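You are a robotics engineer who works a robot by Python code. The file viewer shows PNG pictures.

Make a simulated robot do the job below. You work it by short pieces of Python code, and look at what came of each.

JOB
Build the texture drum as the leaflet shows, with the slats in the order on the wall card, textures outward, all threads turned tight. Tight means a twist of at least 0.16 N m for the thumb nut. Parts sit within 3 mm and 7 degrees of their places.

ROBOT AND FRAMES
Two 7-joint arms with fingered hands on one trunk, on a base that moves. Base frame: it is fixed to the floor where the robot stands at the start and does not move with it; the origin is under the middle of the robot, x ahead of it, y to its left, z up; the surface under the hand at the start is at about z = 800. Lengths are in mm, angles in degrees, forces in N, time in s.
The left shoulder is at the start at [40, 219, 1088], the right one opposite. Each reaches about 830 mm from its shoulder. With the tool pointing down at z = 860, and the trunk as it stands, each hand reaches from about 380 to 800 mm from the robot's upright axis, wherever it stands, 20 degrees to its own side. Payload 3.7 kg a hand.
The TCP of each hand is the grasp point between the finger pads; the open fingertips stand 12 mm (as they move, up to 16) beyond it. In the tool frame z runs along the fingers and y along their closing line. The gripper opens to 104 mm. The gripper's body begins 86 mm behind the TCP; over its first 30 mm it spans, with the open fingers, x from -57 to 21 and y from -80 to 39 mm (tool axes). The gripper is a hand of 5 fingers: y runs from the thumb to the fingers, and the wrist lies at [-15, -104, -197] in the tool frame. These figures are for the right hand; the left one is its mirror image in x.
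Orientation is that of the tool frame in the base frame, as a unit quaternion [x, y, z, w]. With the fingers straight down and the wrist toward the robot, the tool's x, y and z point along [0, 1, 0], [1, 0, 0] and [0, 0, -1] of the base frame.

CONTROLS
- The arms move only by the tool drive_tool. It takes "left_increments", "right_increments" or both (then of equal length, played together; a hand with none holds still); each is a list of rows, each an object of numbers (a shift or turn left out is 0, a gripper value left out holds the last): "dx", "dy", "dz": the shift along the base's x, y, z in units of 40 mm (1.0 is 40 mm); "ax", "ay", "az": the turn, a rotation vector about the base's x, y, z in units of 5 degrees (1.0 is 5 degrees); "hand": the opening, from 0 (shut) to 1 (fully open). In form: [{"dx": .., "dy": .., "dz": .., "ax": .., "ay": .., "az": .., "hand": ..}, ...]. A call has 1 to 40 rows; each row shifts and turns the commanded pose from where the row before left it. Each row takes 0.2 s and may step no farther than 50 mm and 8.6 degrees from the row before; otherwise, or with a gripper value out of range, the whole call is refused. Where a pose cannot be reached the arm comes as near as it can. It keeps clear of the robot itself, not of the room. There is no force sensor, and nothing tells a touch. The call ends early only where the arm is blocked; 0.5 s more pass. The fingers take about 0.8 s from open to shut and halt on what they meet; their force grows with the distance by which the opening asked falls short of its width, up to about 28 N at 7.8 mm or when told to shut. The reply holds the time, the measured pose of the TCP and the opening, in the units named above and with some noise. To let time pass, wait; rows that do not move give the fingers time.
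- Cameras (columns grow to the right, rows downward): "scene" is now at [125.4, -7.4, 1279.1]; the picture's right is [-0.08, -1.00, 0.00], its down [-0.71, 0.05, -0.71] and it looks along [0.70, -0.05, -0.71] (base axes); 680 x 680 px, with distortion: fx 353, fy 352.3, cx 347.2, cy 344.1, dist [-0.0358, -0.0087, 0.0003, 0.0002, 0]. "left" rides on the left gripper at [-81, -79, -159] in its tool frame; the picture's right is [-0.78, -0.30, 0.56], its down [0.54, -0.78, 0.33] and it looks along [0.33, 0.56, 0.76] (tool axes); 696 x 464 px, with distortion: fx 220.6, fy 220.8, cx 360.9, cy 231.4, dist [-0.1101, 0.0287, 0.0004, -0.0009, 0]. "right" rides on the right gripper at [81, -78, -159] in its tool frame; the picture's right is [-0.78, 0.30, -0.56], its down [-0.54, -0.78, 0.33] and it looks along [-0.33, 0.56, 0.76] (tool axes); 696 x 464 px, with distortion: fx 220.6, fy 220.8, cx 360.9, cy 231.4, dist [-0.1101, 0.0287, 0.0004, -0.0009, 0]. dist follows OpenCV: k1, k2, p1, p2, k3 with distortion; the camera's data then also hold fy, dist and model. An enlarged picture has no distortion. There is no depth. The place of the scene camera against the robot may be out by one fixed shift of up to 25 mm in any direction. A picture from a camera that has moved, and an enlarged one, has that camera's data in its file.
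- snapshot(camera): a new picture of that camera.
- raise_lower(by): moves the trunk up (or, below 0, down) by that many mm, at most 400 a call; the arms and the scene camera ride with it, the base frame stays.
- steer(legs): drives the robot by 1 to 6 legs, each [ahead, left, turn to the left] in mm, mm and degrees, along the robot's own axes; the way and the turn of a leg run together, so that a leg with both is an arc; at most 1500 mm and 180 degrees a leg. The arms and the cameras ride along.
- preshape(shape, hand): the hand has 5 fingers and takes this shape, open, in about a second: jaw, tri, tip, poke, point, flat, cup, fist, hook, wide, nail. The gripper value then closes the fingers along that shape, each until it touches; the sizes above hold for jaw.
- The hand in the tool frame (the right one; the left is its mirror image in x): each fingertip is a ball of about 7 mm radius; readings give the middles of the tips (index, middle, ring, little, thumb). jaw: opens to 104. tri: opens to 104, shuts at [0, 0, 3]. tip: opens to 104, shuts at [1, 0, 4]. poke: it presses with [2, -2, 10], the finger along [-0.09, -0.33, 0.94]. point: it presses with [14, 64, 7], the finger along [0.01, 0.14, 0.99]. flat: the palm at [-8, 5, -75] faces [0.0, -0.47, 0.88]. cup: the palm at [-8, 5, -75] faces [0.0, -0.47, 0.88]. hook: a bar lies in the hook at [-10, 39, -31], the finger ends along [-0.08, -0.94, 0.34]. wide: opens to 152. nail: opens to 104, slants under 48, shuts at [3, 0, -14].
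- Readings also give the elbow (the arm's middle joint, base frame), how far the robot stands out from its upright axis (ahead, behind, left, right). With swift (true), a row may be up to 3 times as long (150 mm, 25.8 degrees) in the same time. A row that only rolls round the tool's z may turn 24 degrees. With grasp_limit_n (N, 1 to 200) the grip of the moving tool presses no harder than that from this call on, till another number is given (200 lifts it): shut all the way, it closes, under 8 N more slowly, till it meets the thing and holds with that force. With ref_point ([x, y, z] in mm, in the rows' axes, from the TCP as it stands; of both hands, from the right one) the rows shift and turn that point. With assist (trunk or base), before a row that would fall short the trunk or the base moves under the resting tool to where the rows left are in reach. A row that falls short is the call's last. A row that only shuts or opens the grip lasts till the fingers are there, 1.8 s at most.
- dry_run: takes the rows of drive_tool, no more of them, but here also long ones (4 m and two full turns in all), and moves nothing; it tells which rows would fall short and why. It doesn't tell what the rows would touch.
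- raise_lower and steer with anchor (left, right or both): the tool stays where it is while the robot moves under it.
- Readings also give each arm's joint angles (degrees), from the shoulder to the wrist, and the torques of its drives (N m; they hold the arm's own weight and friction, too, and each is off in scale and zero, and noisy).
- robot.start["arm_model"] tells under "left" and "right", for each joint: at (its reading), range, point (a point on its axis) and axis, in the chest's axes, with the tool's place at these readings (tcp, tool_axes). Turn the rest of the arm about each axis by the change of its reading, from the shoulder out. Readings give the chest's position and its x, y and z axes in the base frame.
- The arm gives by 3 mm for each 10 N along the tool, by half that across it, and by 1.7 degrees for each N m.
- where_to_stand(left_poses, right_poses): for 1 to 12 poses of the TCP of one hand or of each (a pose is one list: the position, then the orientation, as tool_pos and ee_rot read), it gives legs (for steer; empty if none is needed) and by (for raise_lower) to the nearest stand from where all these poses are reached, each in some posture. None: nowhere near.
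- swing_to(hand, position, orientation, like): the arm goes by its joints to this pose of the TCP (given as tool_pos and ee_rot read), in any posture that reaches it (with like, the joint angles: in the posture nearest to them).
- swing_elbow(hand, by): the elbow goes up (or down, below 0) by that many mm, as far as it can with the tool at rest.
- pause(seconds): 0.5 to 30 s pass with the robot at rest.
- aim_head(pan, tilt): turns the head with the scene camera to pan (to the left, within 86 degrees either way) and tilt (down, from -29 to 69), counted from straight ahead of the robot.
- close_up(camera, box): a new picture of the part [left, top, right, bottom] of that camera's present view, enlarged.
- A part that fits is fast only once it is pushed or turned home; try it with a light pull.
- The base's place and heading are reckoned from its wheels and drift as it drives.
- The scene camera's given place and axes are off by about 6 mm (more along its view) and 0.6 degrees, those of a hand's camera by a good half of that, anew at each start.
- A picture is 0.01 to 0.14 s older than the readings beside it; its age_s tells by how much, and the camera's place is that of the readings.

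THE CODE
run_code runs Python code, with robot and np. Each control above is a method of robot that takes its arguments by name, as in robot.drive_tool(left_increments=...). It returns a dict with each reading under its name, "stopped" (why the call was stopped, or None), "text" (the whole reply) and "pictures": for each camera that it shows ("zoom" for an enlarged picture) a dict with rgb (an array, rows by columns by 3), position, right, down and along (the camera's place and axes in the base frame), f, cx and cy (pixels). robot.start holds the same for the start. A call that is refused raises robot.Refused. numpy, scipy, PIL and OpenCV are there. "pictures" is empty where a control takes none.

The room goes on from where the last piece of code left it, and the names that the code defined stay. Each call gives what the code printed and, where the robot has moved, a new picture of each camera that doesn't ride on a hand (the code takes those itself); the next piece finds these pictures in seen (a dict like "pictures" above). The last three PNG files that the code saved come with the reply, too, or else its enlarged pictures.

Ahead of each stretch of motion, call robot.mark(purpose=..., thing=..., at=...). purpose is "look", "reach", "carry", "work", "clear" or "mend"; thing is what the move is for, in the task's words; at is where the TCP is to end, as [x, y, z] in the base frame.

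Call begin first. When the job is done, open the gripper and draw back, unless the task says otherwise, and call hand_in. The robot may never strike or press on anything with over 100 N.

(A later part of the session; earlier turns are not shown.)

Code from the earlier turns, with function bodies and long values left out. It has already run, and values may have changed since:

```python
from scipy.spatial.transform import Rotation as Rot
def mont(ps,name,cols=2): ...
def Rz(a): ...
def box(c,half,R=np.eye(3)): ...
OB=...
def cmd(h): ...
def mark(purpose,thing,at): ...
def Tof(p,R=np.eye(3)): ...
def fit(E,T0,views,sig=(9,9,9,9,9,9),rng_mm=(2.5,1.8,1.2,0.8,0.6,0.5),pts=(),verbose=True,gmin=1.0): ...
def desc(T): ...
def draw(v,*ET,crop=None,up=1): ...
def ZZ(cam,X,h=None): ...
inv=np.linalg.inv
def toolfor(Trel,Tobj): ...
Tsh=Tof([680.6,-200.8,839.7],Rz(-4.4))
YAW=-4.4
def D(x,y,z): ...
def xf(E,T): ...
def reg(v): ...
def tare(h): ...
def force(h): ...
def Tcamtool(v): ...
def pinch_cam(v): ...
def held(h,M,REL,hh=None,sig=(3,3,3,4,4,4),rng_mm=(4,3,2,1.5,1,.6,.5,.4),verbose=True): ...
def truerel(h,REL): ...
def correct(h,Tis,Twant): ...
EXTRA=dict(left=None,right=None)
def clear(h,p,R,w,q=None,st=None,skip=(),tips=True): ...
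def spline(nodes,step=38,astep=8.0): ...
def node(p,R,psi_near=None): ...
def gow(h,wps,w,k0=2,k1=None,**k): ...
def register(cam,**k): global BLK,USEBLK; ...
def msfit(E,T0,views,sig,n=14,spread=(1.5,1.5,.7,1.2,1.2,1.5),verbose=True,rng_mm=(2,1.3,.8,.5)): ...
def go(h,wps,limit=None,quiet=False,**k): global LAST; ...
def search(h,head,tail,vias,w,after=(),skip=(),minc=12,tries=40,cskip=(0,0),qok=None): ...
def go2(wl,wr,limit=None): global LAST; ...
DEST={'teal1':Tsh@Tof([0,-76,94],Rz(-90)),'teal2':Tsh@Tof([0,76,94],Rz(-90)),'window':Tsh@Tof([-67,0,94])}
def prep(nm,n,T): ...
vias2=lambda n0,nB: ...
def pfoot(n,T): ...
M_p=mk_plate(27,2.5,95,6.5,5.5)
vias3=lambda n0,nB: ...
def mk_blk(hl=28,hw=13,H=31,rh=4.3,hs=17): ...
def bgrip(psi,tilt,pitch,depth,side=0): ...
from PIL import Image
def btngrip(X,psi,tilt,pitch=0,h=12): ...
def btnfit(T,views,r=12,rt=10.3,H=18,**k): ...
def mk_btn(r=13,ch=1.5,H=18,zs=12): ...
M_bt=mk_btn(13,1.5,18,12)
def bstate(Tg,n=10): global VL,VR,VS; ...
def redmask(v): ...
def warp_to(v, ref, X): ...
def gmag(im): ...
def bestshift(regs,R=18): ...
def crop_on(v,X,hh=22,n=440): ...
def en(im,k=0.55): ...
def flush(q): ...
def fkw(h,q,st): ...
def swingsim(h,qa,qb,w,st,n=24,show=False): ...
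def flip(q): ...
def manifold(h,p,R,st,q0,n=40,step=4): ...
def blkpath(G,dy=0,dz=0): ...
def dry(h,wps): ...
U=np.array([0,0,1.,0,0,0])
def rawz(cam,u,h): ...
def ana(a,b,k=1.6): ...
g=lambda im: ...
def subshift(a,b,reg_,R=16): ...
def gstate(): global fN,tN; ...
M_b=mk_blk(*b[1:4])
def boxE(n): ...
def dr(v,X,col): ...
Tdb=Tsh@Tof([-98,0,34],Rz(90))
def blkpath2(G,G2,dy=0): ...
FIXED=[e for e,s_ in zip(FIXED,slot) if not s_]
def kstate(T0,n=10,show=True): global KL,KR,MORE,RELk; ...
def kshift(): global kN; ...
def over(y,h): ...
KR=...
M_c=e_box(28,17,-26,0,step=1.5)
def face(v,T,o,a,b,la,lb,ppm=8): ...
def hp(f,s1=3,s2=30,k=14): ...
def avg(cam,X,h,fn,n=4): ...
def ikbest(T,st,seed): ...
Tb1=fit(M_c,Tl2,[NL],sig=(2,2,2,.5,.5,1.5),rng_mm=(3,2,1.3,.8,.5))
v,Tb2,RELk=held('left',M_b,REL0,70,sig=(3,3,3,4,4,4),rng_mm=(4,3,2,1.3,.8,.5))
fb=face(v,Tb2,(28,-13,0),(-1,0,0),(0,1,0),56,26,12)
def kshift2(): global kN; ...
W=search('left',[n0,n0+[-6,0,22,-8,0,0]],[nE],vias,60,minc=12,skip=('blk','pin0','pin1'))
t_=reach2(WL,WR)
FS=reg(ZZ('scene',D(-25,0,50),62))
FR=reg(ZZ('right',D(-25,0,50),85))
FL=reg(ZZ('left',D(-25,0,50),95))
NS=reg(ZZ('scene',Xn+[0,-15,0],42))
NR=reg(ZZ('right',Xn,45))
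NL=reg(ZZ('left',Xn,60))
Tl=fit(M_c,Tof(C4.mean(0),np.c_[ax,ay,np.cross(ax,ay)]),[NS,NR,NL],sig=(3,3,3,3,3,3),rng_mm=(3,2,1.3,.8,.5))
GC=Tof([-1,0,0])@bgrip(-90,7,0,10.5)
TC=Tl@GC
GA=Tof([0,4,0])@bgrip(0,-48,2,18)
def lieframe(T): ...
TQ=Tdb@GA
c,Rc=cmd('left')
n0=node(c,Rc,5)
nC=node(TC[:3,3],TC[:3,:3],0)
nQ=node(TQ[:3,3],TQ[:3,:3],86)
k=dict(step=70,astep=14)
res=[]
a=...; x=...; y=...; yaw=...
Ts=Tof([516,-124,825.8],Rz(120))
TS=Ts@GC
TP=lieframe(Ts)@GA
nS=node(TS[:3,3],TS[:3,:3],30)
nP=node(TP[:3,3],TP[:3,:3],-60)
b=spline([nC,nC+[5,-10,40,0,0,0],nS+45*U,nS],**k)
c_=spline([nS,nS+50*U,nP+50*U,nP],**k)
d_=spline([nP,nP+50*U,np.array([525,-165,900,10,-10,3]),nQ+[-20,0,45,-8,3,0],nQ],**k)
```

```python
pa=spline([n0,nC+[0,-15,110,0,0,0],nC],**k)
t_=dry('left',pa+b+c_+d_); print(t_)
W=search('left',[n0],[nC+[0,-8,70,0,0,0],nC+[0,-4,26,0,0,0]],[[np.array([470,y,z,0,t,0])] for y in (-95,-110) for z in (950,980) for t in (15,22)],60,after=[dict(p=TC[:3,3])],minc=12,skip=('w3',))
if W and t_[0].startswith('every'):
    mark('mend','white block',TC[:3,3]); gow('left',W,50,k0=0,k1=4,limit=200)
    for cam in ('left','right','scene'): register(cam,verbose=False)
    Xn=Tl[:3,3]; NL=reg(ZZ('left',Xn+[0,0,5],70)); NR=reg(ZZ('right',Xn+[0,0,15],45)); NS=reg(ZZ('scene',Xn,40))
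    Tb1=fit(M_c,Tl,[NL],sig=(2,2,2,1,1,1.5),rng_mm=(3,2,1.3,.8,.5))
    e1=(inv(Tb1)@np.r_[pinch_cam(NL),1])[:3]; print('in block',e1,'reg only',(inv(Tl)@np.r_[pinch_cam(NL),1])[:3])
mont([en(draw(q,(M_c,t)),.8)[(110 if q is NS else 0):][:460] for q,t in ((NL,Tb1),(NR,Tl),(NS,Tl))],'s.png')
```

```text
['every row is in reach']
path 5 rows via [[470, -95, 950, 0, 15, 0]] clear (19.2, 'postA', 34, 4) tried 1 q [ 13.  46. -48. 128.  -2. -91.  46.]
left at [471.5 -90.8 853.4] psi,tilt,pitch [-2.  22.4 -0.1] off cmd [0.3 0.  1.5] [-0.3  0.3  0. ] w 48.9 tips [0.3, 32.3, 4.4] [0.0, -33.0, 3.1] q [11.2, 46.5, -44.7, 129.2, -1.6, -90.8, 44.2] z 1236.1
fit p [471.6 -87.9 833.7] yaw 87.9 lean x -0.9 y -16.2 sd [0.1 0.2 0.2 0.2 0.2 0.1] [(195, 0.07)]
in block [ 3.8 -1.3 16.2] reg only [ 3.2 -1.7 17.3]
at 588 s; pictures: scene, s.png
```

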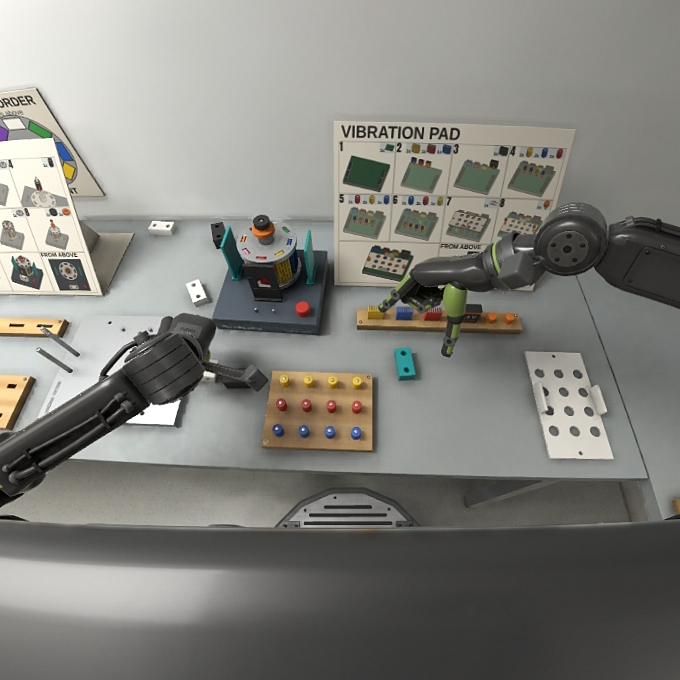

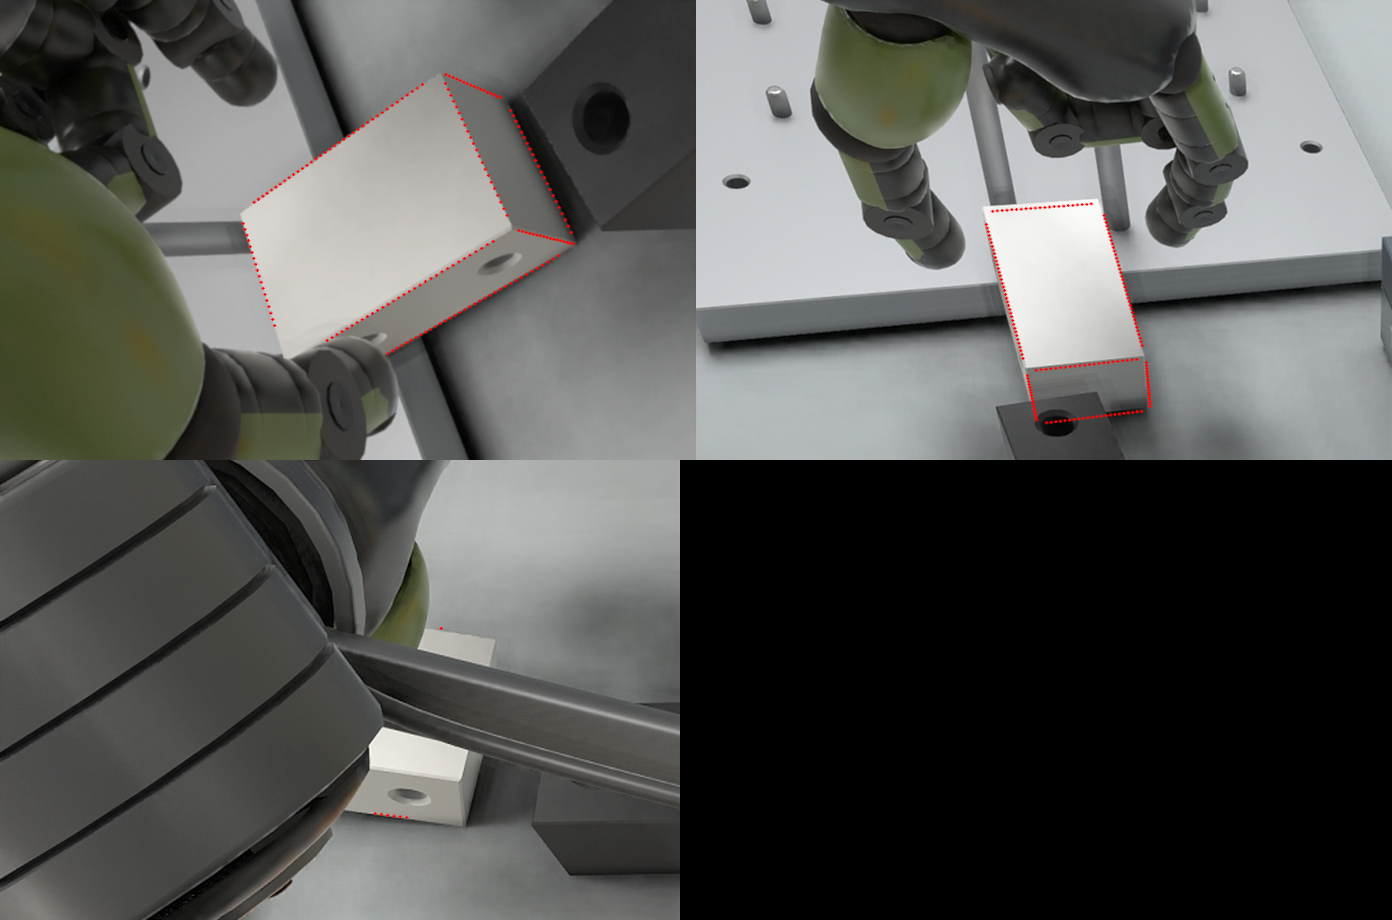

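```python
d=Tl[:3,:3]@(np.array([-0.5,-1.2,-10.3])-np.array([3.5,-1.5,16.7])); print(d)
c=cmd('left')[0]; tare('left')
go('left',[dict(p=c+d,w=46,n=3)],limit=200,quiet=True); print('F',force('left'))
register('left',verbose=False); NL=reg(ZZ('left',Xn,70))
Tb1=fit(M_c,Tl,[NL],sig=(2,2,2,1,1,1.5),rng_mm=(3,2,1.3,.8,.5)); e1=(inv(Tb1)@np.r_[pinch_cam(NL),1])[:3]; print('in block',e1)
if abs(e1[0])<4 and abs(e1[1])<4 and -14<e1[2]<-7:
    go('left',[dict(w=0,n=1)],limit=14)
    v,Tb2,RELc=held('left',M_c,inv(Tcamtool(NL))@Tb1,70,sig=(3,3,2,3,3,3),rng_mm=(3,2,1.3,.8,.5)); print('in block',(inv(Tb2)@np.r_[pinch_cam(v),1])[:3])
    mont([en(draw(v,(M_c,Tb2)),.8),ZZ('right',Xn+[0,0,10],40)],'s.png')
else: mont([en(draw(NL,(M_c,Tb1)),.8),ZZ('right',Xn+[0,0,10],40)],'s.png')
```

```text
[ -0.    3.4 -27.1]
F [-0.9  0.4  1. ]
fit p [470.5 -86.  831.8] yaw 87.5 lean x -1.0 y -15.8 sd [0.2 0.3 0.3 0.2 0.2 0.2] [(146, 0.07)]
in block [-0.8 -0.7 -9.6]
left at [471.6 -87.2 826.8] psi,tilt,pitch [-2.  22.4 -0.2] off cmd [0.4 0.2 2. ] [-0.3  0.2  0. ] w 28.8 tips [0.0, 20.7, 3.7] [0.0, -21.9, 2.7] q [10.0, 46.8, -46.8, 125.3, -3.9, -86.2, 46.6] z 1236.0
fit p [471.9 -86.1 832. ] yaw 87.5 lean x -0.3 y -15.7 sd [0.2 0.3 0.3 0.2 0.2 0.2] [(139, 0.08)]
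in block [-0.8  0.6 -9.6]
at 594 s; pictures: scene, s.png
```

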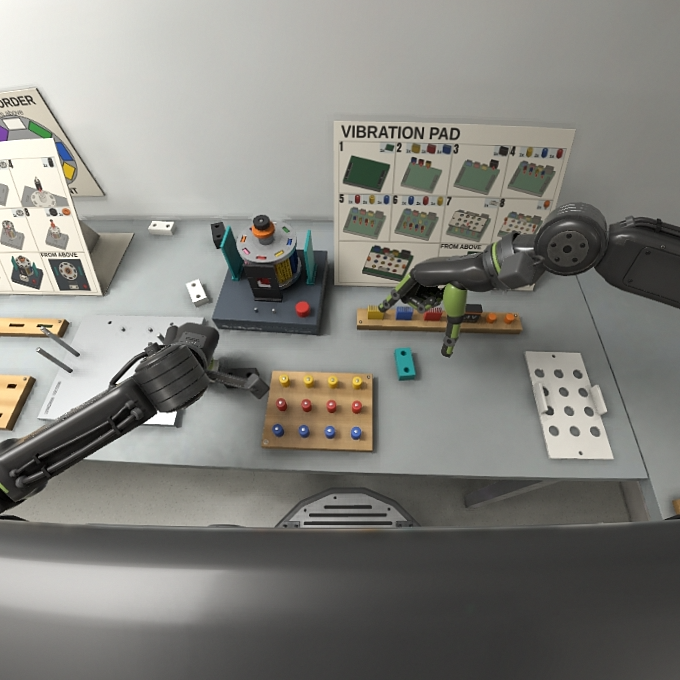

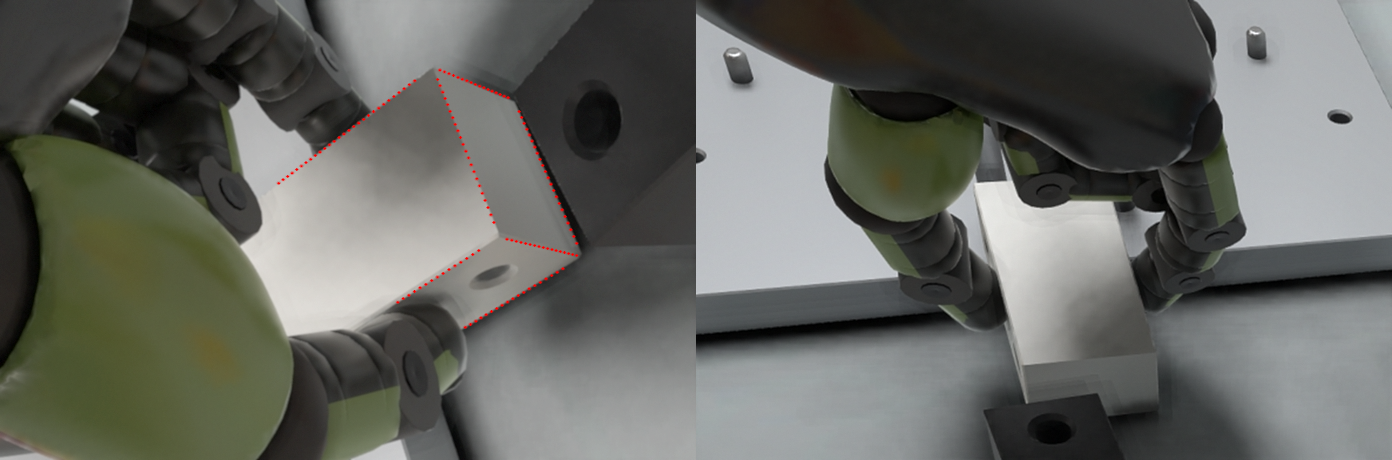

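```python
RT=truerel('left',RELc); pB,RB=toolfor(RT,Tof([0,0,5])@Ts); OB.pop('w3',None)
EXTRA['left']=np.array([(*(RT@[x,y,z,1])[:3],8) for x in (-22,0,22) for y in (-11,11) for z in (-7,-20)])
c,Rc=cmd('left'); n0=node(c,Rc,0); nB=node(pB,RB,30); print(n0,nB)
W=search('left',[n0,n0+[0,-4,35,0,0,0]],[nB+[0,0,34,-3,2,0],nB],[[]],30,after=[dict(p=pB-[0,0,8])],minc=8,cskip=(1,0),skip=('table',))
if W:
    print([clear('left',wp['p'],wp['R'],30,skip=('table',))[0] for wp in W])
    mark('mend','white block',pB-[0,0,5]); go2([dict(p=c+[0,-1,7],R=Rc)]+W,[dict(w=88,n=2)],limit=14)
    for cam in ('left','right','scene'): register(cam,verbose=False)
    Xn=Ts[:3,3]; NL=reg(ZZ('left',Xn,70)); NR=reg(ZZ('right',Xn,45)); NS=reg(ZZ('scene',Xn,40))
    Tb3=msfit(M_c,Tcamtool(NL)@RELc,[NL,NR],sig=(2,2,2,3,3,3),spread=(1,1,1,2,2,2)); print('lowest corner',min((Tb3@[x,y,-26,1])[2] for x in (-28,28) for y in (-17,17)))
mont([en(draw(q,(M_c,Tb3)),.8)[(110 if q is NS else 0):][:460] for q in (NL,NR,NS)],'s.png')
```

```text
[471.2 -87.4 824.8  -1.8  22.6  -0.4] [ 516.2 -125.6  824.9   30.7    6.5   -0.5]
path 6 rows via [] clear (11.0, 'blk2', 54, 0) tried 1 q [ 14.  28. -39. 113.  -7. -98.  66.]
[(14.8, 'blk2', 54), (11.0, 'blk2', 54), (16.5, 'blk2', 54), (24.6, 'blk2', 58), (25.2, 'blk2', 1), (17.0, 'blk2', 9)]
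left at [ 518.5 -125.   827.2] psi,tilt,pitch [30.5  6.6 -0.6] off cmd [2.2 0.6 2.3] [ 0.1 -0.1 -0.1] w 28.7 tips [-1.5, 21.4, 3.9] [-1.3, -22.1, 2.5] q [14.1, 28.9, -38.2, 114.4, -5.8, -98.6, 66.0] z 1235.9
right at [ 475.8 -448.2  950.7] psi,tilt,pitch [48.  25.1  0.1] off cmd [-1.9 -0.8  3. ] [-0.   0.  -0.1] w 87.6 tips [-0.5, 50.9, 4.4] [-0.3, -51.7, 3.5] q [66.1, 58.1, -83.0, 115.9, 92.1, -43.1, 9.3] z 1235.9
msfit p [ 517.6 -124.3  830.8] yaw 122.0 lean x 0.0 y 1.3 247.5
lowest corner 804.0726498997486
at 598 s; pictures: scene, s.png
```

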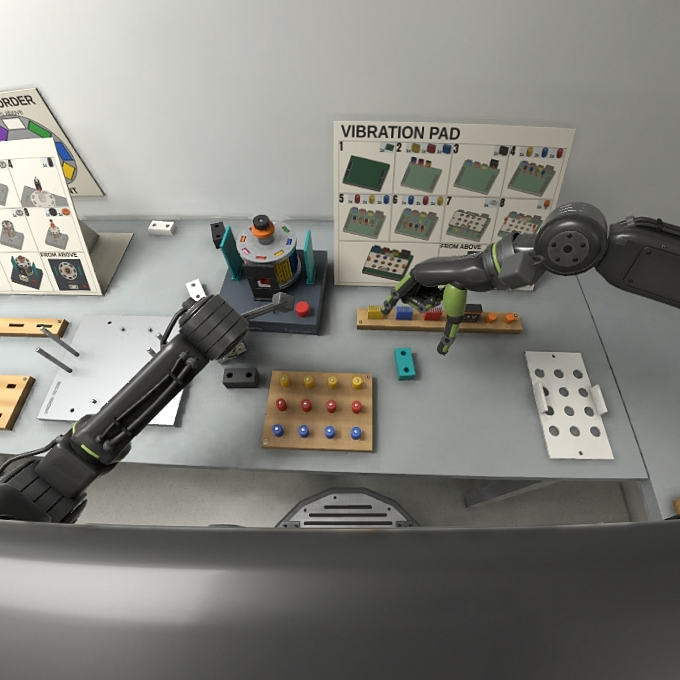

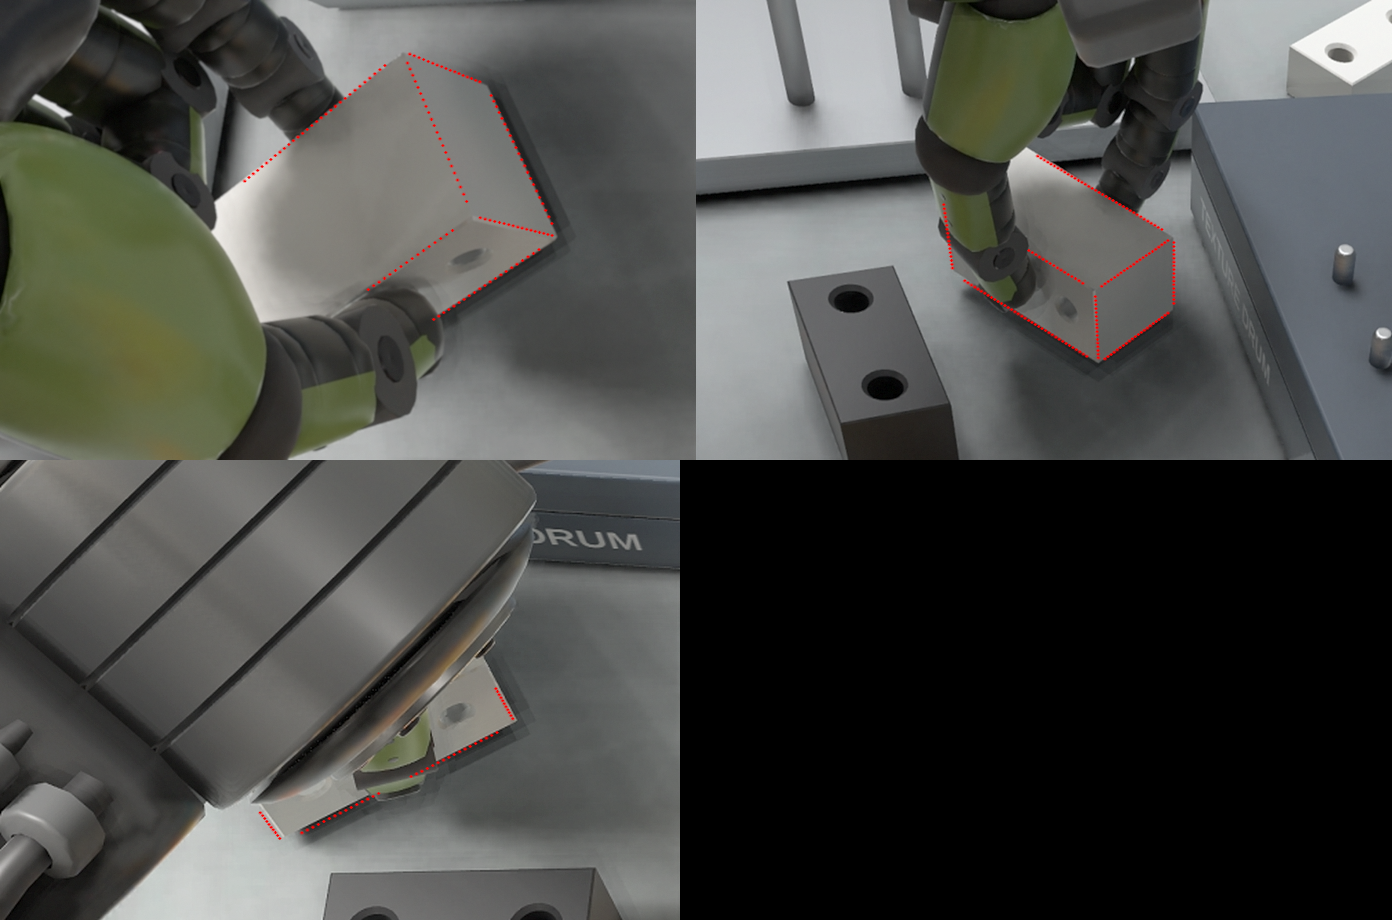

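```python
c=cmd('left')[0]; tare('left')
go('left',[dict(p=c+[-1.2,0,-6],n=2)],limit=14,quiet=True); print('F',force('left'))
go('left',[dict(w=46,n=1)],limit=200); EXTRA['left']=None
for cam in ('left','right'): register(cam,verbose=False)
NL=reg(ZZ('left',Xn,70)); NR=reg(ZZ('right',Xn,45))
Tl=msfit(M_c,Tof(Tb3[:3,3]+[-1,0,-5],Rz(122)),[NL,NR],sig=(2,2,1,.5,.5,3),spread=(1,1,.5,0,0,2)); print('in block',(inv(Tl)@np.r_[pinch_cam(NL),1])[:3])
mont([en(draw(q,(M_c,Tl)),.8) for q in (NL,NR)],'s.png')
```

```text
F [-0.2  0.2  1.1]
left at [ 515.9 -125.8  822.1] psi,tilt,pitch [30.4  6.5 -0.6] off cmd [ 0.8 -0.2  3.2] [-0.  -0.1 -0.2] w 45.1 tips [-0.3, 30.2, 4.1] [0.1, -31.9, 2.4] q [13.5, 29.0, -38.4, 114.1, -6.3, -97.7, 66.4] z 1235.9
msfit p [ 515.9 -124.3  825.1] yaw 121.7 lean x 0.3 y 0.4 234.7
in block [-0.2  0.2 -8.5]
at 600 s; pictures: scene, s.png
```

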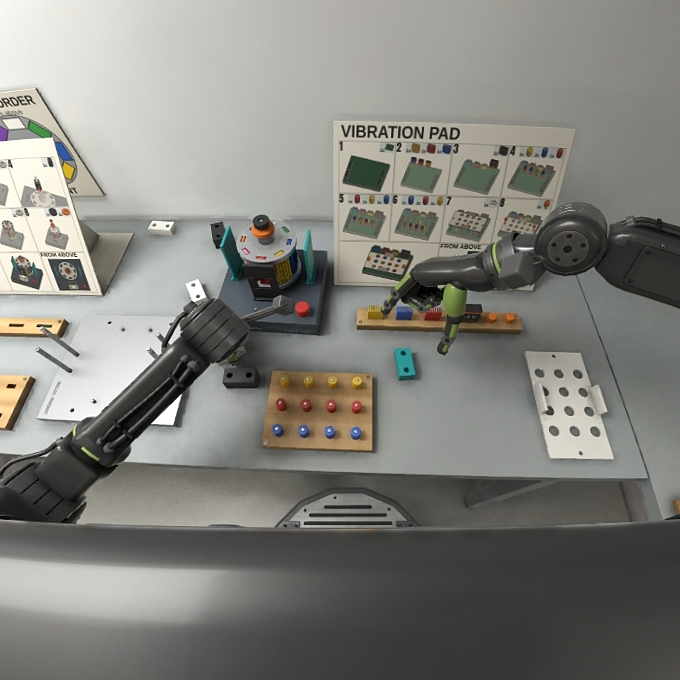

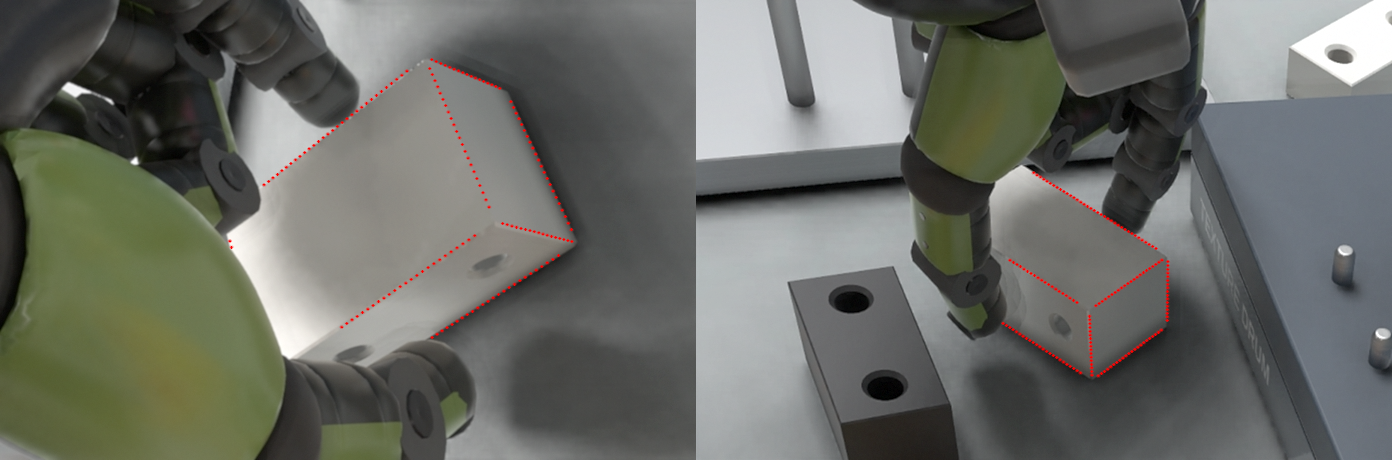

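```python
Tl=Tof([515.9,-124.3,825.5],Rz(121.7)); Tlie=lieframe(Tl); TP=Tlie@GA; OB['w3']=box((Tl@[0,0,-13,1])[:3],(28,17,13),Tl[:3,:3])
c,Rc=cmd('left'); n0=node(c,Rc,30); nP=node(TP[:3,3],TP[:3,:3],-60)
W=search('left',[n0,n0+[0,0,50,0,0,0]],[nP+[0,-3,55,10,-4,0],nP+[0,0,26,0,0,0]],[[]],70,after=[dict(p=TP[:3,3])],minc=10,cskip=(1,0))
if W:
    print([clear('left',wp['p'],wp['R'],70)[0] for wp in W])
    mark('mend','white block',TP[:3,3]); gow('left',W,70,k0=2,k1=6,limit=200)
    for cam in ('left','right'): register(cam,verbose=False)
    NL=reg(ZZ('left',Xn+[0,0,5],70)); NR=reg(ZZ('right',Xn+[0,0,10],45))
    Tb1=msfit(M_c,Tl,[NL],sig=(2,2,1.5,.5,.5,1.5),spread=(1,1,.5,0,0,1),rng_mm=(3,2,1.3,.8,.5)); T_=lieframe(Tb1)
    e1=(inv(T_)@np.r_[pinch_cam(NL),1])[:3]; e2=(inv(Tlie)@np.r_[pinch_cam(NL),1])[:3]; print('in block',e1,'reg only',e2)
mont([en(draw(q,(M_c,t)),.8) for q,t in ((NL,Tb1),(NR,Tl))],'s.png')
```

```text
path 13 rows via [] clear (15.0, 'w3', 0, 11) tried 1 q [ 20.  58. -61. 124.  -4. -49.  10.]
[(13.0, 'base', 0), (17.8, 'base', 0), (20.3, 'base', 0), (21.8, 'base', 0), (22.8, 'base', 0), (23.5, 'base', 0), (23.9, 'base', 0), (24.3, 'base', 0), (24.6, 'base', 0), (24.7, 'base', 0), (24.3, 'base', 0), (22.6, 'base', 0), (15.0, 'w3', 0)]
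left at [ 516.7 -123.6  848.3] psi,tilt,pitch [-56.9  41.9   1.7] off cmd [2.  1.6 3. ] [0.1 0.2 0.1] w 72.5 tips [0.3, 42.3, 3.7] [0.1, -42.6, 3.0] q [17.9, 58.9, -58.4, 124.7, -3.1, -49.3, 8.8] z 1235.0
msfit p [ 515.8 -125.3  826.1] yaw 120.8 lean x -0.8 y -0.5 142.9
in block [ -0.9  32.  -21.2] reg only [  0.   32.6 -20.3]
at 603 s; pictures: scene, s.png
```

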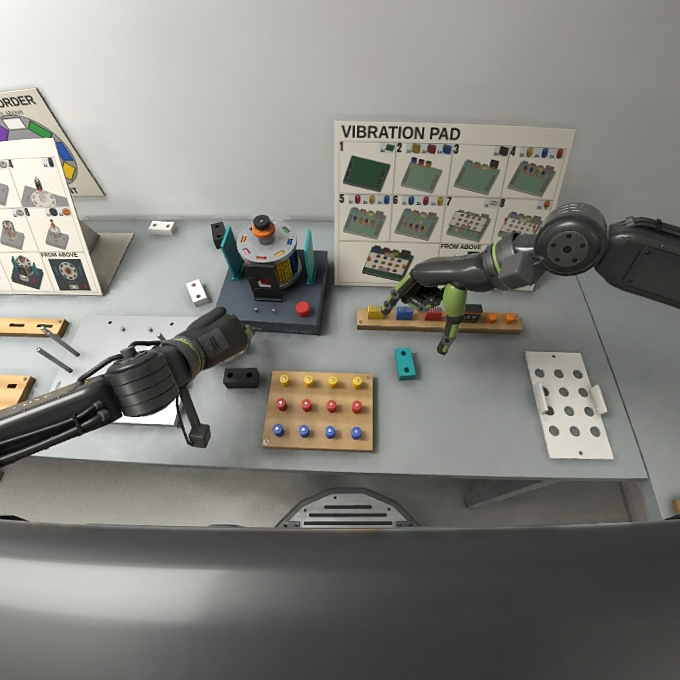

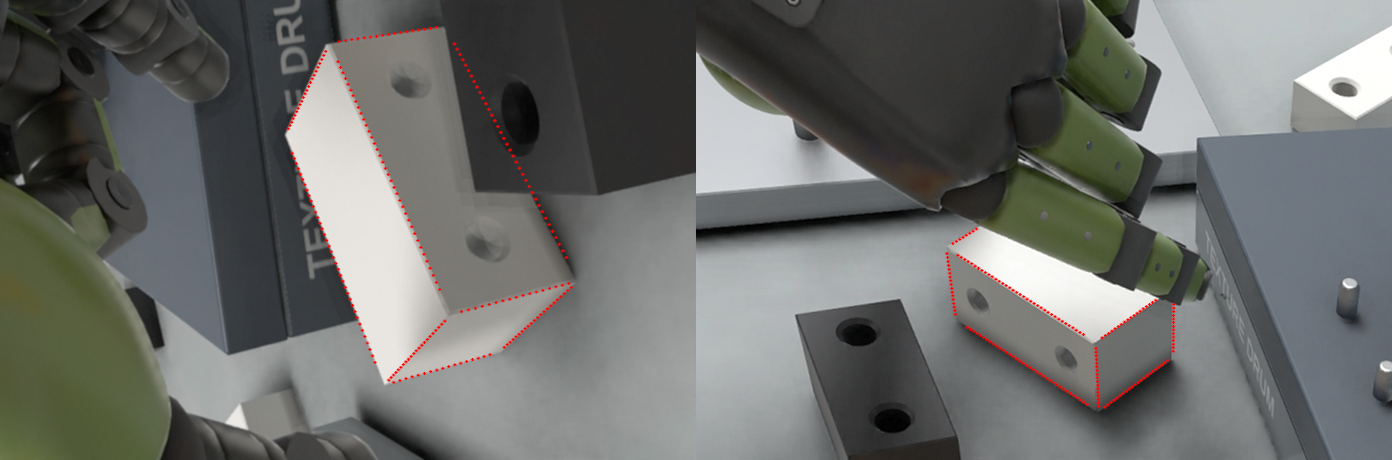

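```python
e=(e1+e2)/2; d=Tlie[:3,:3]@(np.array([0.5,4.6,-18.3])-e); print(d)
c=cmd('left')[0]; tare('left')
go('left',[dict(p=c+d*[1,1,.5],n=1),dict(p=c+d,w=66,n=2)],limit=200,quiet=True); print('F',force('left'))
register('left',verbose=False); NL=reg(ZZ('left',Xn,70))
Tb1=msfit(M_c,Tl,[NL],sig=(2,2,1.5,.5,.5,1.5),spread=(1,1,.5,0,0,1),rng_mm=(3,2,1.3,.8,.5)); T_=lieframe(Tb1)
e1=(inv(T_)@np.r_[pinch_cam(NL),1])[:3]; print('in block',e1)
if abs(e1[0])<4 and 1<e1[1]<7.5 and -22<e1[2]<-14:
    REL0=inv(Tcamtool(NL))@T_
    go('left',[dict(w=0,n=1)],limit=18); c=cmd('left')[0]; mark('mend','white block',TQ[:3,3])
    go('left',[dict(p=c+[0,0,8],n=1),dict(p=c+[-2,-3,44],n=2)],limit=18)
    v,Tb2,RELk=held('left',M_b,REL0,70,sig=(3,3,3,4,4,4),rng_mm=(4,3,2,1.3,.8,.5))
    Tb2=msfit(M_b,Tb2,[v],sig=(2,2,2,4,4,4),spread=(1,1,1,2,2,2)); RELk=inv(Tcamtool(v))@Tb2
    print('in block',(inv(Tb2)@np.r_[pinch_cam(v),1])[:3],'turn in hand',Rot.from_matrix((inv(REL0)@RELk)[:3,:3]).as_rotvec(degrees=True))
    fb2=face(v,Tb2,(28,-13,0),(-1,0,0),(0,1,0),56,26,12)
    mont([en(draw(v,(M_b,Tb2)),.8),ZZ('right',Xn+[0,0,30],50)]+[np.clip(x*230/np.percentile(x,90),0,255).astype(np.uint8) for x in (fb2,fb)],'s.png')
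else: mont([en(draw(NL,(M_c,Tb1)),.8),ZZ('right',Xn+[0,0,10],40)],'s.png')
```

```text
[ -1.6  -2.1 -27.7]
F [ 2.9 -1.1 -2.8]
msfit p [ 514.5 -125.1  826.4] yaw 121.0 lean x -0.6 y -0.1 124.6
in block [  0.2   3.9 -18.4]
left at [ 513.9 -125.8  820.2] psi,tilt,pitch [-56.9  41.8   1.7] off cmd [0.8 1.5 2.6] [0.  0.3 0.1] w 48.5 tips [0.6, 31.8, 3.4] [-0.4, -32.7, 2.8] q [15.2, 56.3, -58.7, 120.5, -7.6, -46.5, 10.4] z 1235.0
left at [ 512.5 -130.4  864.4] psi,tilt,pitch [-56.9  41.8   1.7] off cmd [ 1.5 -0.1  2.8] [0.  0.3 0.1] w 47.3 tips [0.6, 31.8, 3.4] [0.2, -31.7, 3.0] q [19.7, 59.6, -59.1, 127.8, -1.6, -52.3, 8.9] z 1235.0
fit p [ 500.  -136.8  856.5] yaw -57.9 lean x -48.5 y -30.5 sd [0.3 0.1 0.1 0.2 0.1 0.2] [(212, 0.11)]
msfit p [ 500.  -136.8  856.6] yaw -57.8 lean x -48.5 y -30.5 153.2
in block [ -0.8   3.8 -17.5] turn in hand [ 0.9  1.2 -0.1]
at 607 s; pictures: scene, s.png
```

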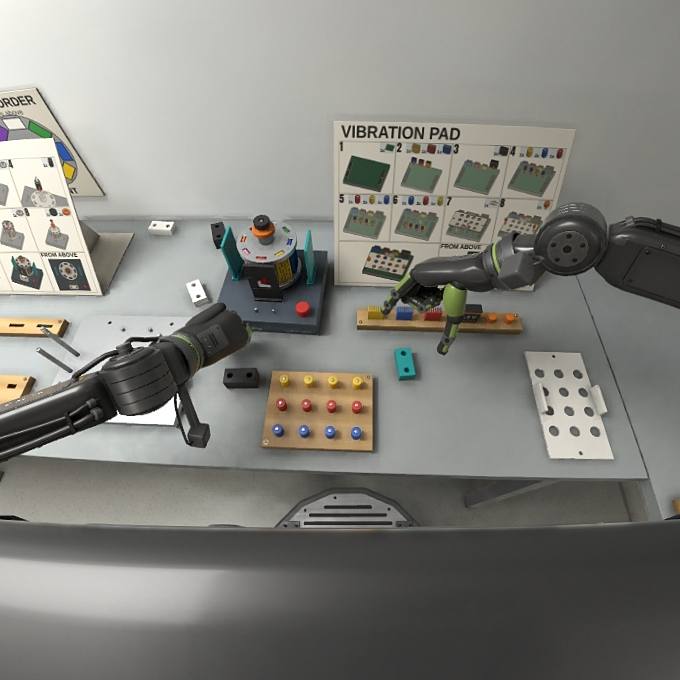

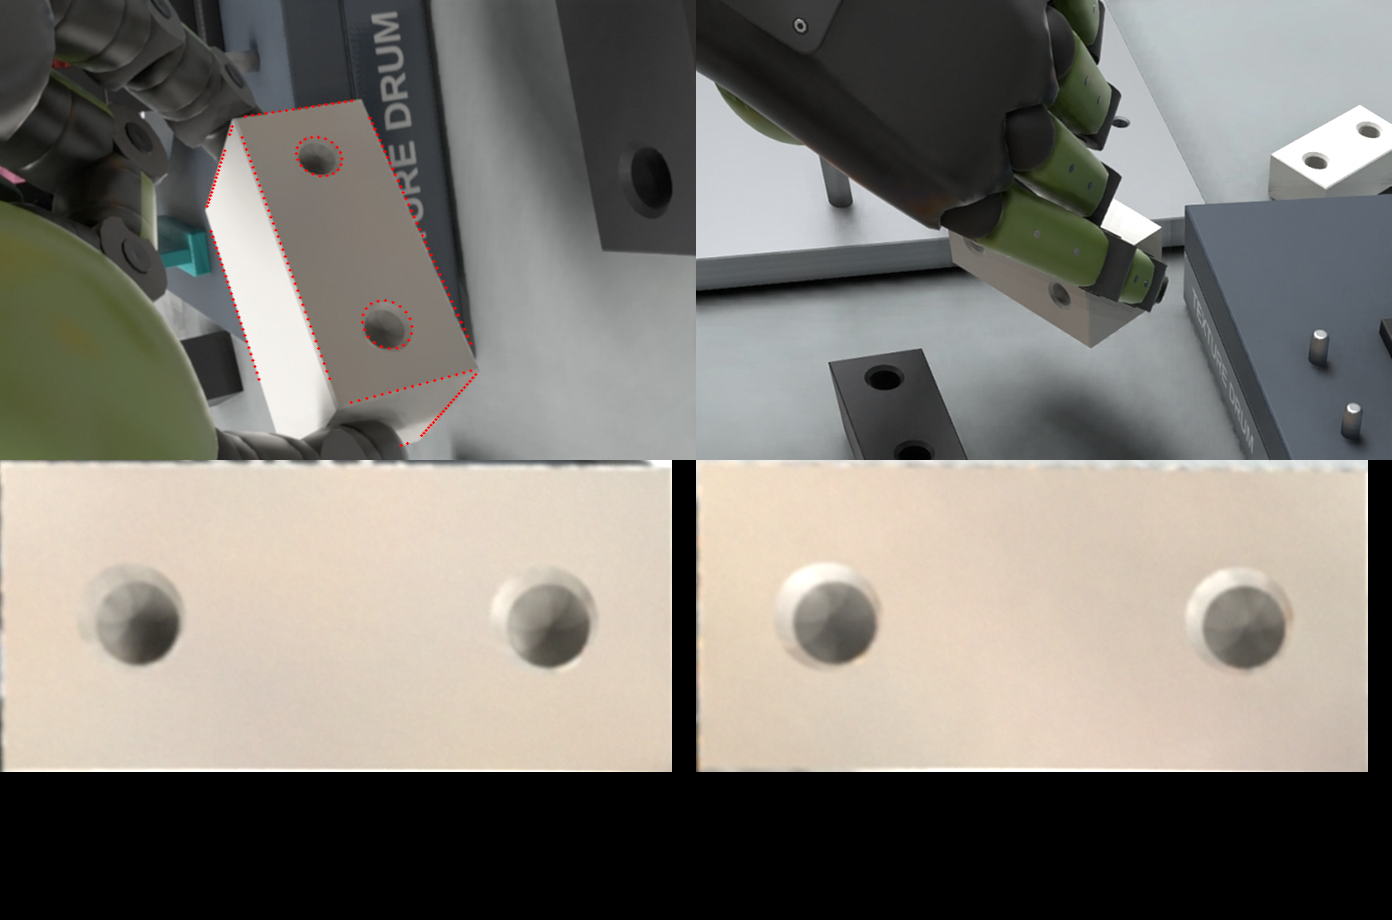

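```python
RT=truerel('left',RELk); pB,RB=toolfor(RT,Tof([-3,0,16])@Tdb); OB.pop('w3',None)
EXTRA['left']=np.array([(*(RT@[x,y,z,1])[:3],8) for x in (-22,0,22) for y in (-7,7) for z in (-7,-28)])
c,Rc=cmd('left'); n0=node(c,Rc,-58); nB=node(pB,RB,86); print(n0,nB)
vias=[[np.array([x,-170,z,ps,t,3])] for x in (515,528) for z in (900,912) for ps,t in ((14,-3),(14,-15),(0,-10))]
W=search('left',[n0,n0+[0,-6,25,12,-6,0]],[nB+[-22,0,30,-8,3,0],nB+[-4,0,12,0,0,0],nB],vias,50,after=[dict(p=pB-[0,0,26])],cskip=(0,1),minc=13,skip=('pin0','pin1'))
if W:
    print([int(clear('left',wp['p'],wp['R'],50)[0][0]) for wp in W])
    ok=go('left',W,limit=18)
    register('left',verbose=False); KL=reg(ZZ('left',D(-98,0,26),84)); T0=Tcamtool(KL)@RELk; print(desc(T0))
    K1=kstate(T0,n=16)
else: Image.fromarray(v['rgb'][::4,::4]).save('s.png')
```

```text
[ 511.  -130.3  861.6  -58.3   42.     2. ] [ 573.4 -193.4  874.9   85.1  -49.5    1.7]
path 22 rows via [[528, -170, 900, 14, -3, 3]] clear (29.4, 'p_window', 59, 20) tried 1 q [  3.   4. -34. 108. -49. -86. 129.]
[29, 32, 33, 34, 34, 34, 34, 34, 34, 34, 34, 35, 34, 33, 33, 32, 32, 32, 31, 30, 27, 4]
left at [ 575.7 -191.4  877.1] psi,tilt,pitch [ 84.  -49.5   1.1] off cmd [2.3 2.  2.2] [-0.  -0.   0.2] w 47.5 tips [0.6, 31.8, 3.4] [0.0, -31.8, 2.9] q [7.4, 10.5, -39.5, 108.9, -43.6, -91.9, 134.2] z 1236.4
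p [ 583.4 -191.7  891.7] yaw 85.9 lean x 0.1 y 0.0
holes rel pins [array([-0. ,  1.2, 18.8]), array([-0.4,  1.2, 18.8])] rot [-0.  -0.8 -0.6]
at 613 s; pictures: scene, s.png
```

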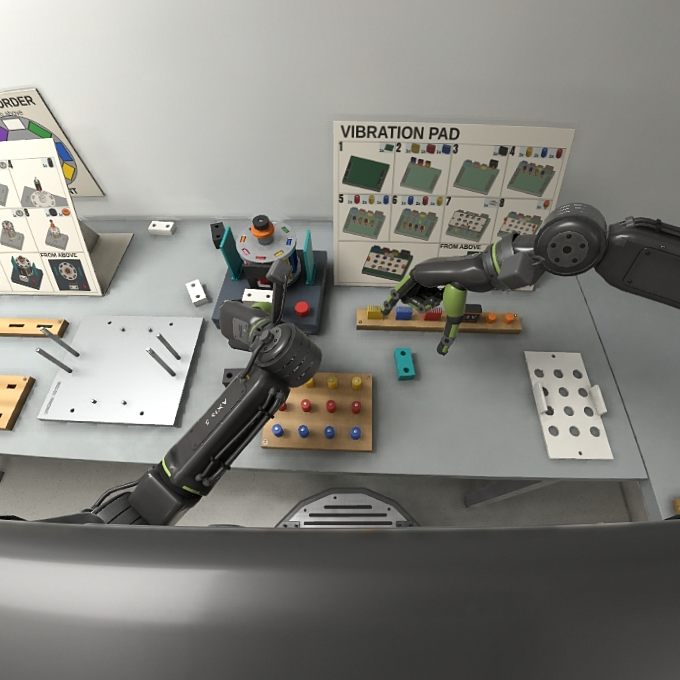

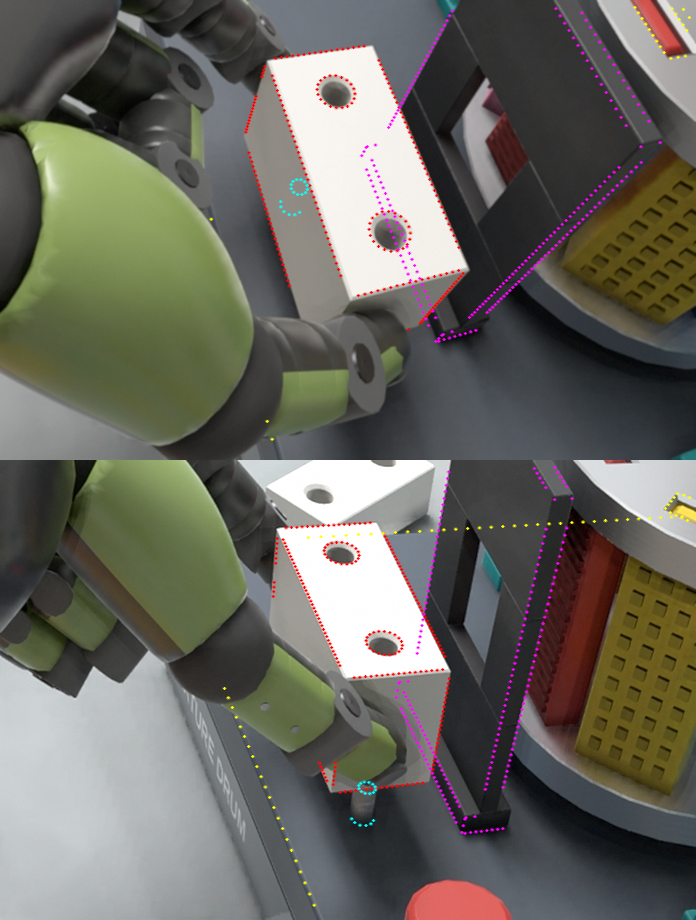

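```python
Tw=Tof([0.1,0.2,12.3])@Tdb; p,R=correct('left',K1,Tw); print(p-cmd('left')[0]); t_=dry('left',[dict(p=p,R=R),dict(p=p-[0,0,20],R=R)]); print(t_)
if t_[0].startswith('every'):
    go('left',[dict(p=p,R=R,n=2)],limit=18); K2=kstate(Tw,n=16)
else: Image.fromarray(v['rgb'][::4,::4]).save('s.png')
```

```text
[ 0.4 -1.1 -6.4]
['every row is in reach']
left at [ 574.3 -193.4  870.9] psi,tilt,pitch [ 84.3 -49.    1.2] off cmd [0.5 1.1 2.4] [-0.1 -0.3 -0.1] w 47.5 tips [0.6, 31.8, 3.4] [0.0, -31.8, 2.9] q [7.4, 9.9, -39.5, 107.6, -43.9, -91.8, 134.7] z 1236.4
holes rel pins [array([ 2.5,  2.4, 10.5]), array([ 2.4,  2.4, 10.2])] rot [ 0.3 -3.6 -0.2]
at 614 s; pictures: scene, s.png
```

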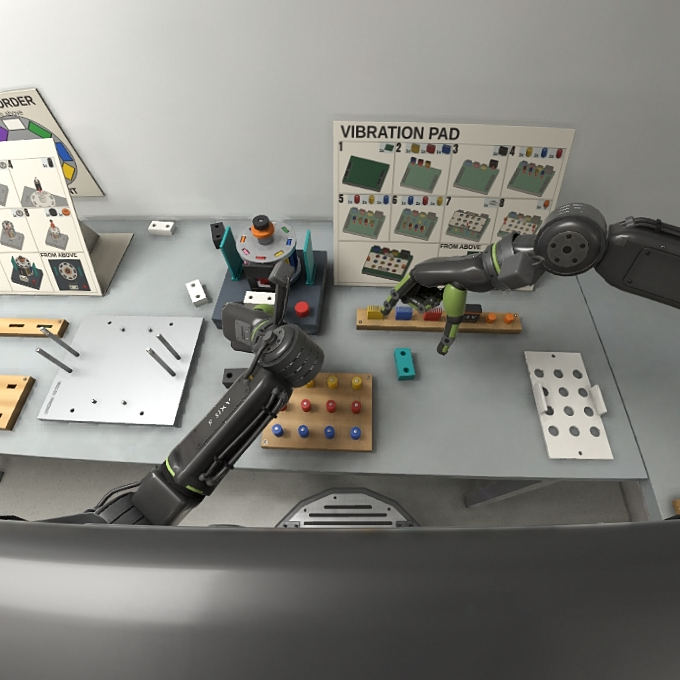

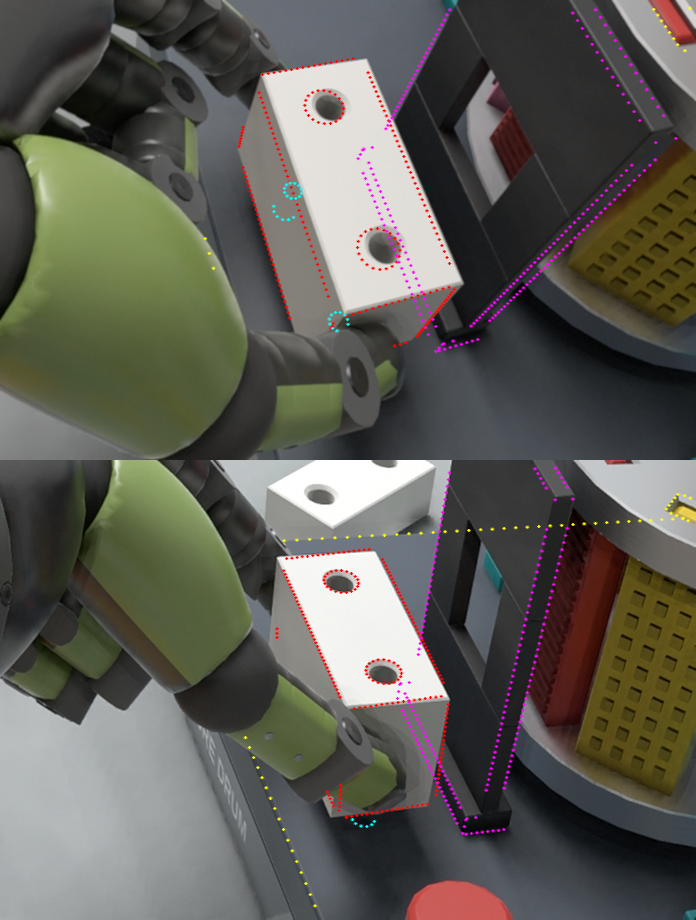

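```python
Twin=fit(M_p,DEST['window'],[FS,FR,FL],sig=(1.5,1.5,1,1,1,1.5),rng_mm=(2,1.3,.8,.5)); prep('window','window',Twin)
Tbtn=fit(M_bt,Tof(D(-93,-72,0)),[FS,FR,FL],sig=(1.5,1.5,1.5,.01,.01,.01),rng_mm=(1.5,1,.6,.4)); print((inv(Tsh)@Tbtn)[:3,3])
FIX0=list(FIXED); FIXED=FIX0+list(xf(M_p,inv(Tsh)@Twin))+list(xf(M_bt,inv(Tsh)@Tbtn))
for i in range(3): K2=kstate(Tof([0,0,12.3])@Tdb,n=12)
```

```text
fit p [ 614.2 -195.2  935.8] yaw -4.6 lean x 0.2 y 0.1 sd [0.1 0.1 0.1 0.1 0.  0.1] [(254, 0.37), (258, 0.1), (207, 0.41)]
window top [0.4 0.5 1.1] foot [0.  0.3 1.1] rot [-0.1  0.2 -0.2]
fit p [ 582.4 -265.4  841.2] yaw 0.0 lean x -0.0 y -0.0 sd [0.1 0.1 0.1 0.  0.  0. ] [(112, 0.16), (91, 0.58), (81, 0.59)]
[-93.  -71.9   1.5]
holes rel pins [array([-0.5,  0.6, 12. ]), array([-0.2,  0.6, 11.4])] rot [ 0.9 -0.1  0.5]
holes rel pins [array([-0.5,  0.7, 11.9]), array([-0.2,  0.7, 11.3])] rot [ 1.  -0.1  0.5]
holes rel pins [array([-0.5,  0.8, 11.9]), array([-0.2,  0.8, 11.3])] rot [ 1.  -0.1  0.5]
at 614 s; pictures: s.png
```

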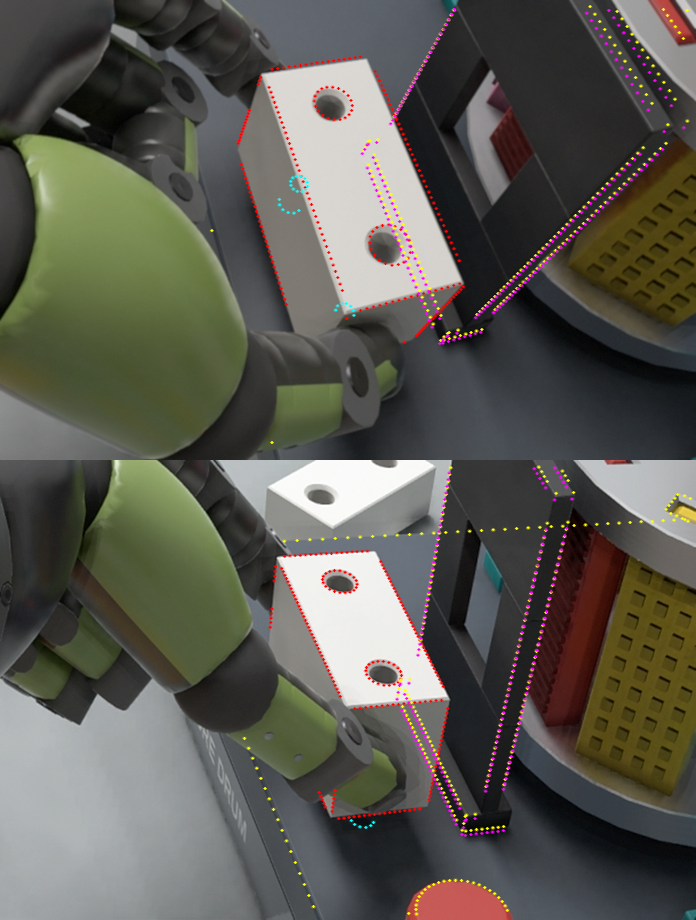

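```python
register('scene',verbose=False); KS=reg(ZZ('scene',D(-98,0,30),24))
Ta=msfit(M_b,K2,[KR,KS],sig=(2,2,2,1,1,2),spread=(.7,.7,.7,.5,.5,1),rng_mm=(2,1.3,.8,.5,.4),verbose=False)
Tc_=msfit(M_b,K2,[KL,KR,KS],sig=(2,2,2,1,1,2),spread=(.7,.7,.7,.5,.5,1),rng_mm=(2,1.3,.8,.5,.4),verbose=False)
es=[]
for T in (Ta,Tc_):
    e=inv(Tsh)@T; es.append((e@[0,0,-34,1])[:3]-[-98,0,0]); print(es[-1],Rot.from_matrix((T@inv(Tdb))[:3,:3]).as_rotvec(degrees=True))
e=np.mean(es,0)
if np.abs(e[:2]).max()<1.3:
    tare('left'); c=cmd('left')[0]; p=c+Rz(YAW)@np.r_[0.7*(np.array([0.2,0.2])-e[:2]),0]
    go('left',[dict(p=p-[0,0,.5],n=1),dict(p=p-[0,0,e[2]-5.5],n=3)],limit=18); F=force('left'); print('F',F)
    K3=kstate(Tof([0,0,5.5])@Tdb)
else: mont([en(draw(q,(M_b,Tc_)),.8) for q in (KS,KR)],'s.png')
```

```text
[-0.6  0.2 11.9] [0.8 0.  0.5]
[-0.4  0.6 11.7] [ 0.9 -0.1  0.5]
left at [ 575.2 -194.   863.5] psi,tilt,pitch [ 84.2 -49.    1.1] off cmd [0.9 0.7 1.3] [-0.  -0.3 -0.2] w 47.5 tips [0.6, 31.8, 3.4] [0.0, -31.8, 2.9] q [7.2, 9.7, -39.5, 106.4, -44.1, -90.9, 135.6] z 1236.4
F [ 0.5  0.1 -0.6]
holes rel pins [array([-0.1, -0. ,  5.6]), array([ 0.1, -0. ,  5.4])] rot [0.4 0.2 0.4]
at 615 s; pictures: scene, s.png
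```

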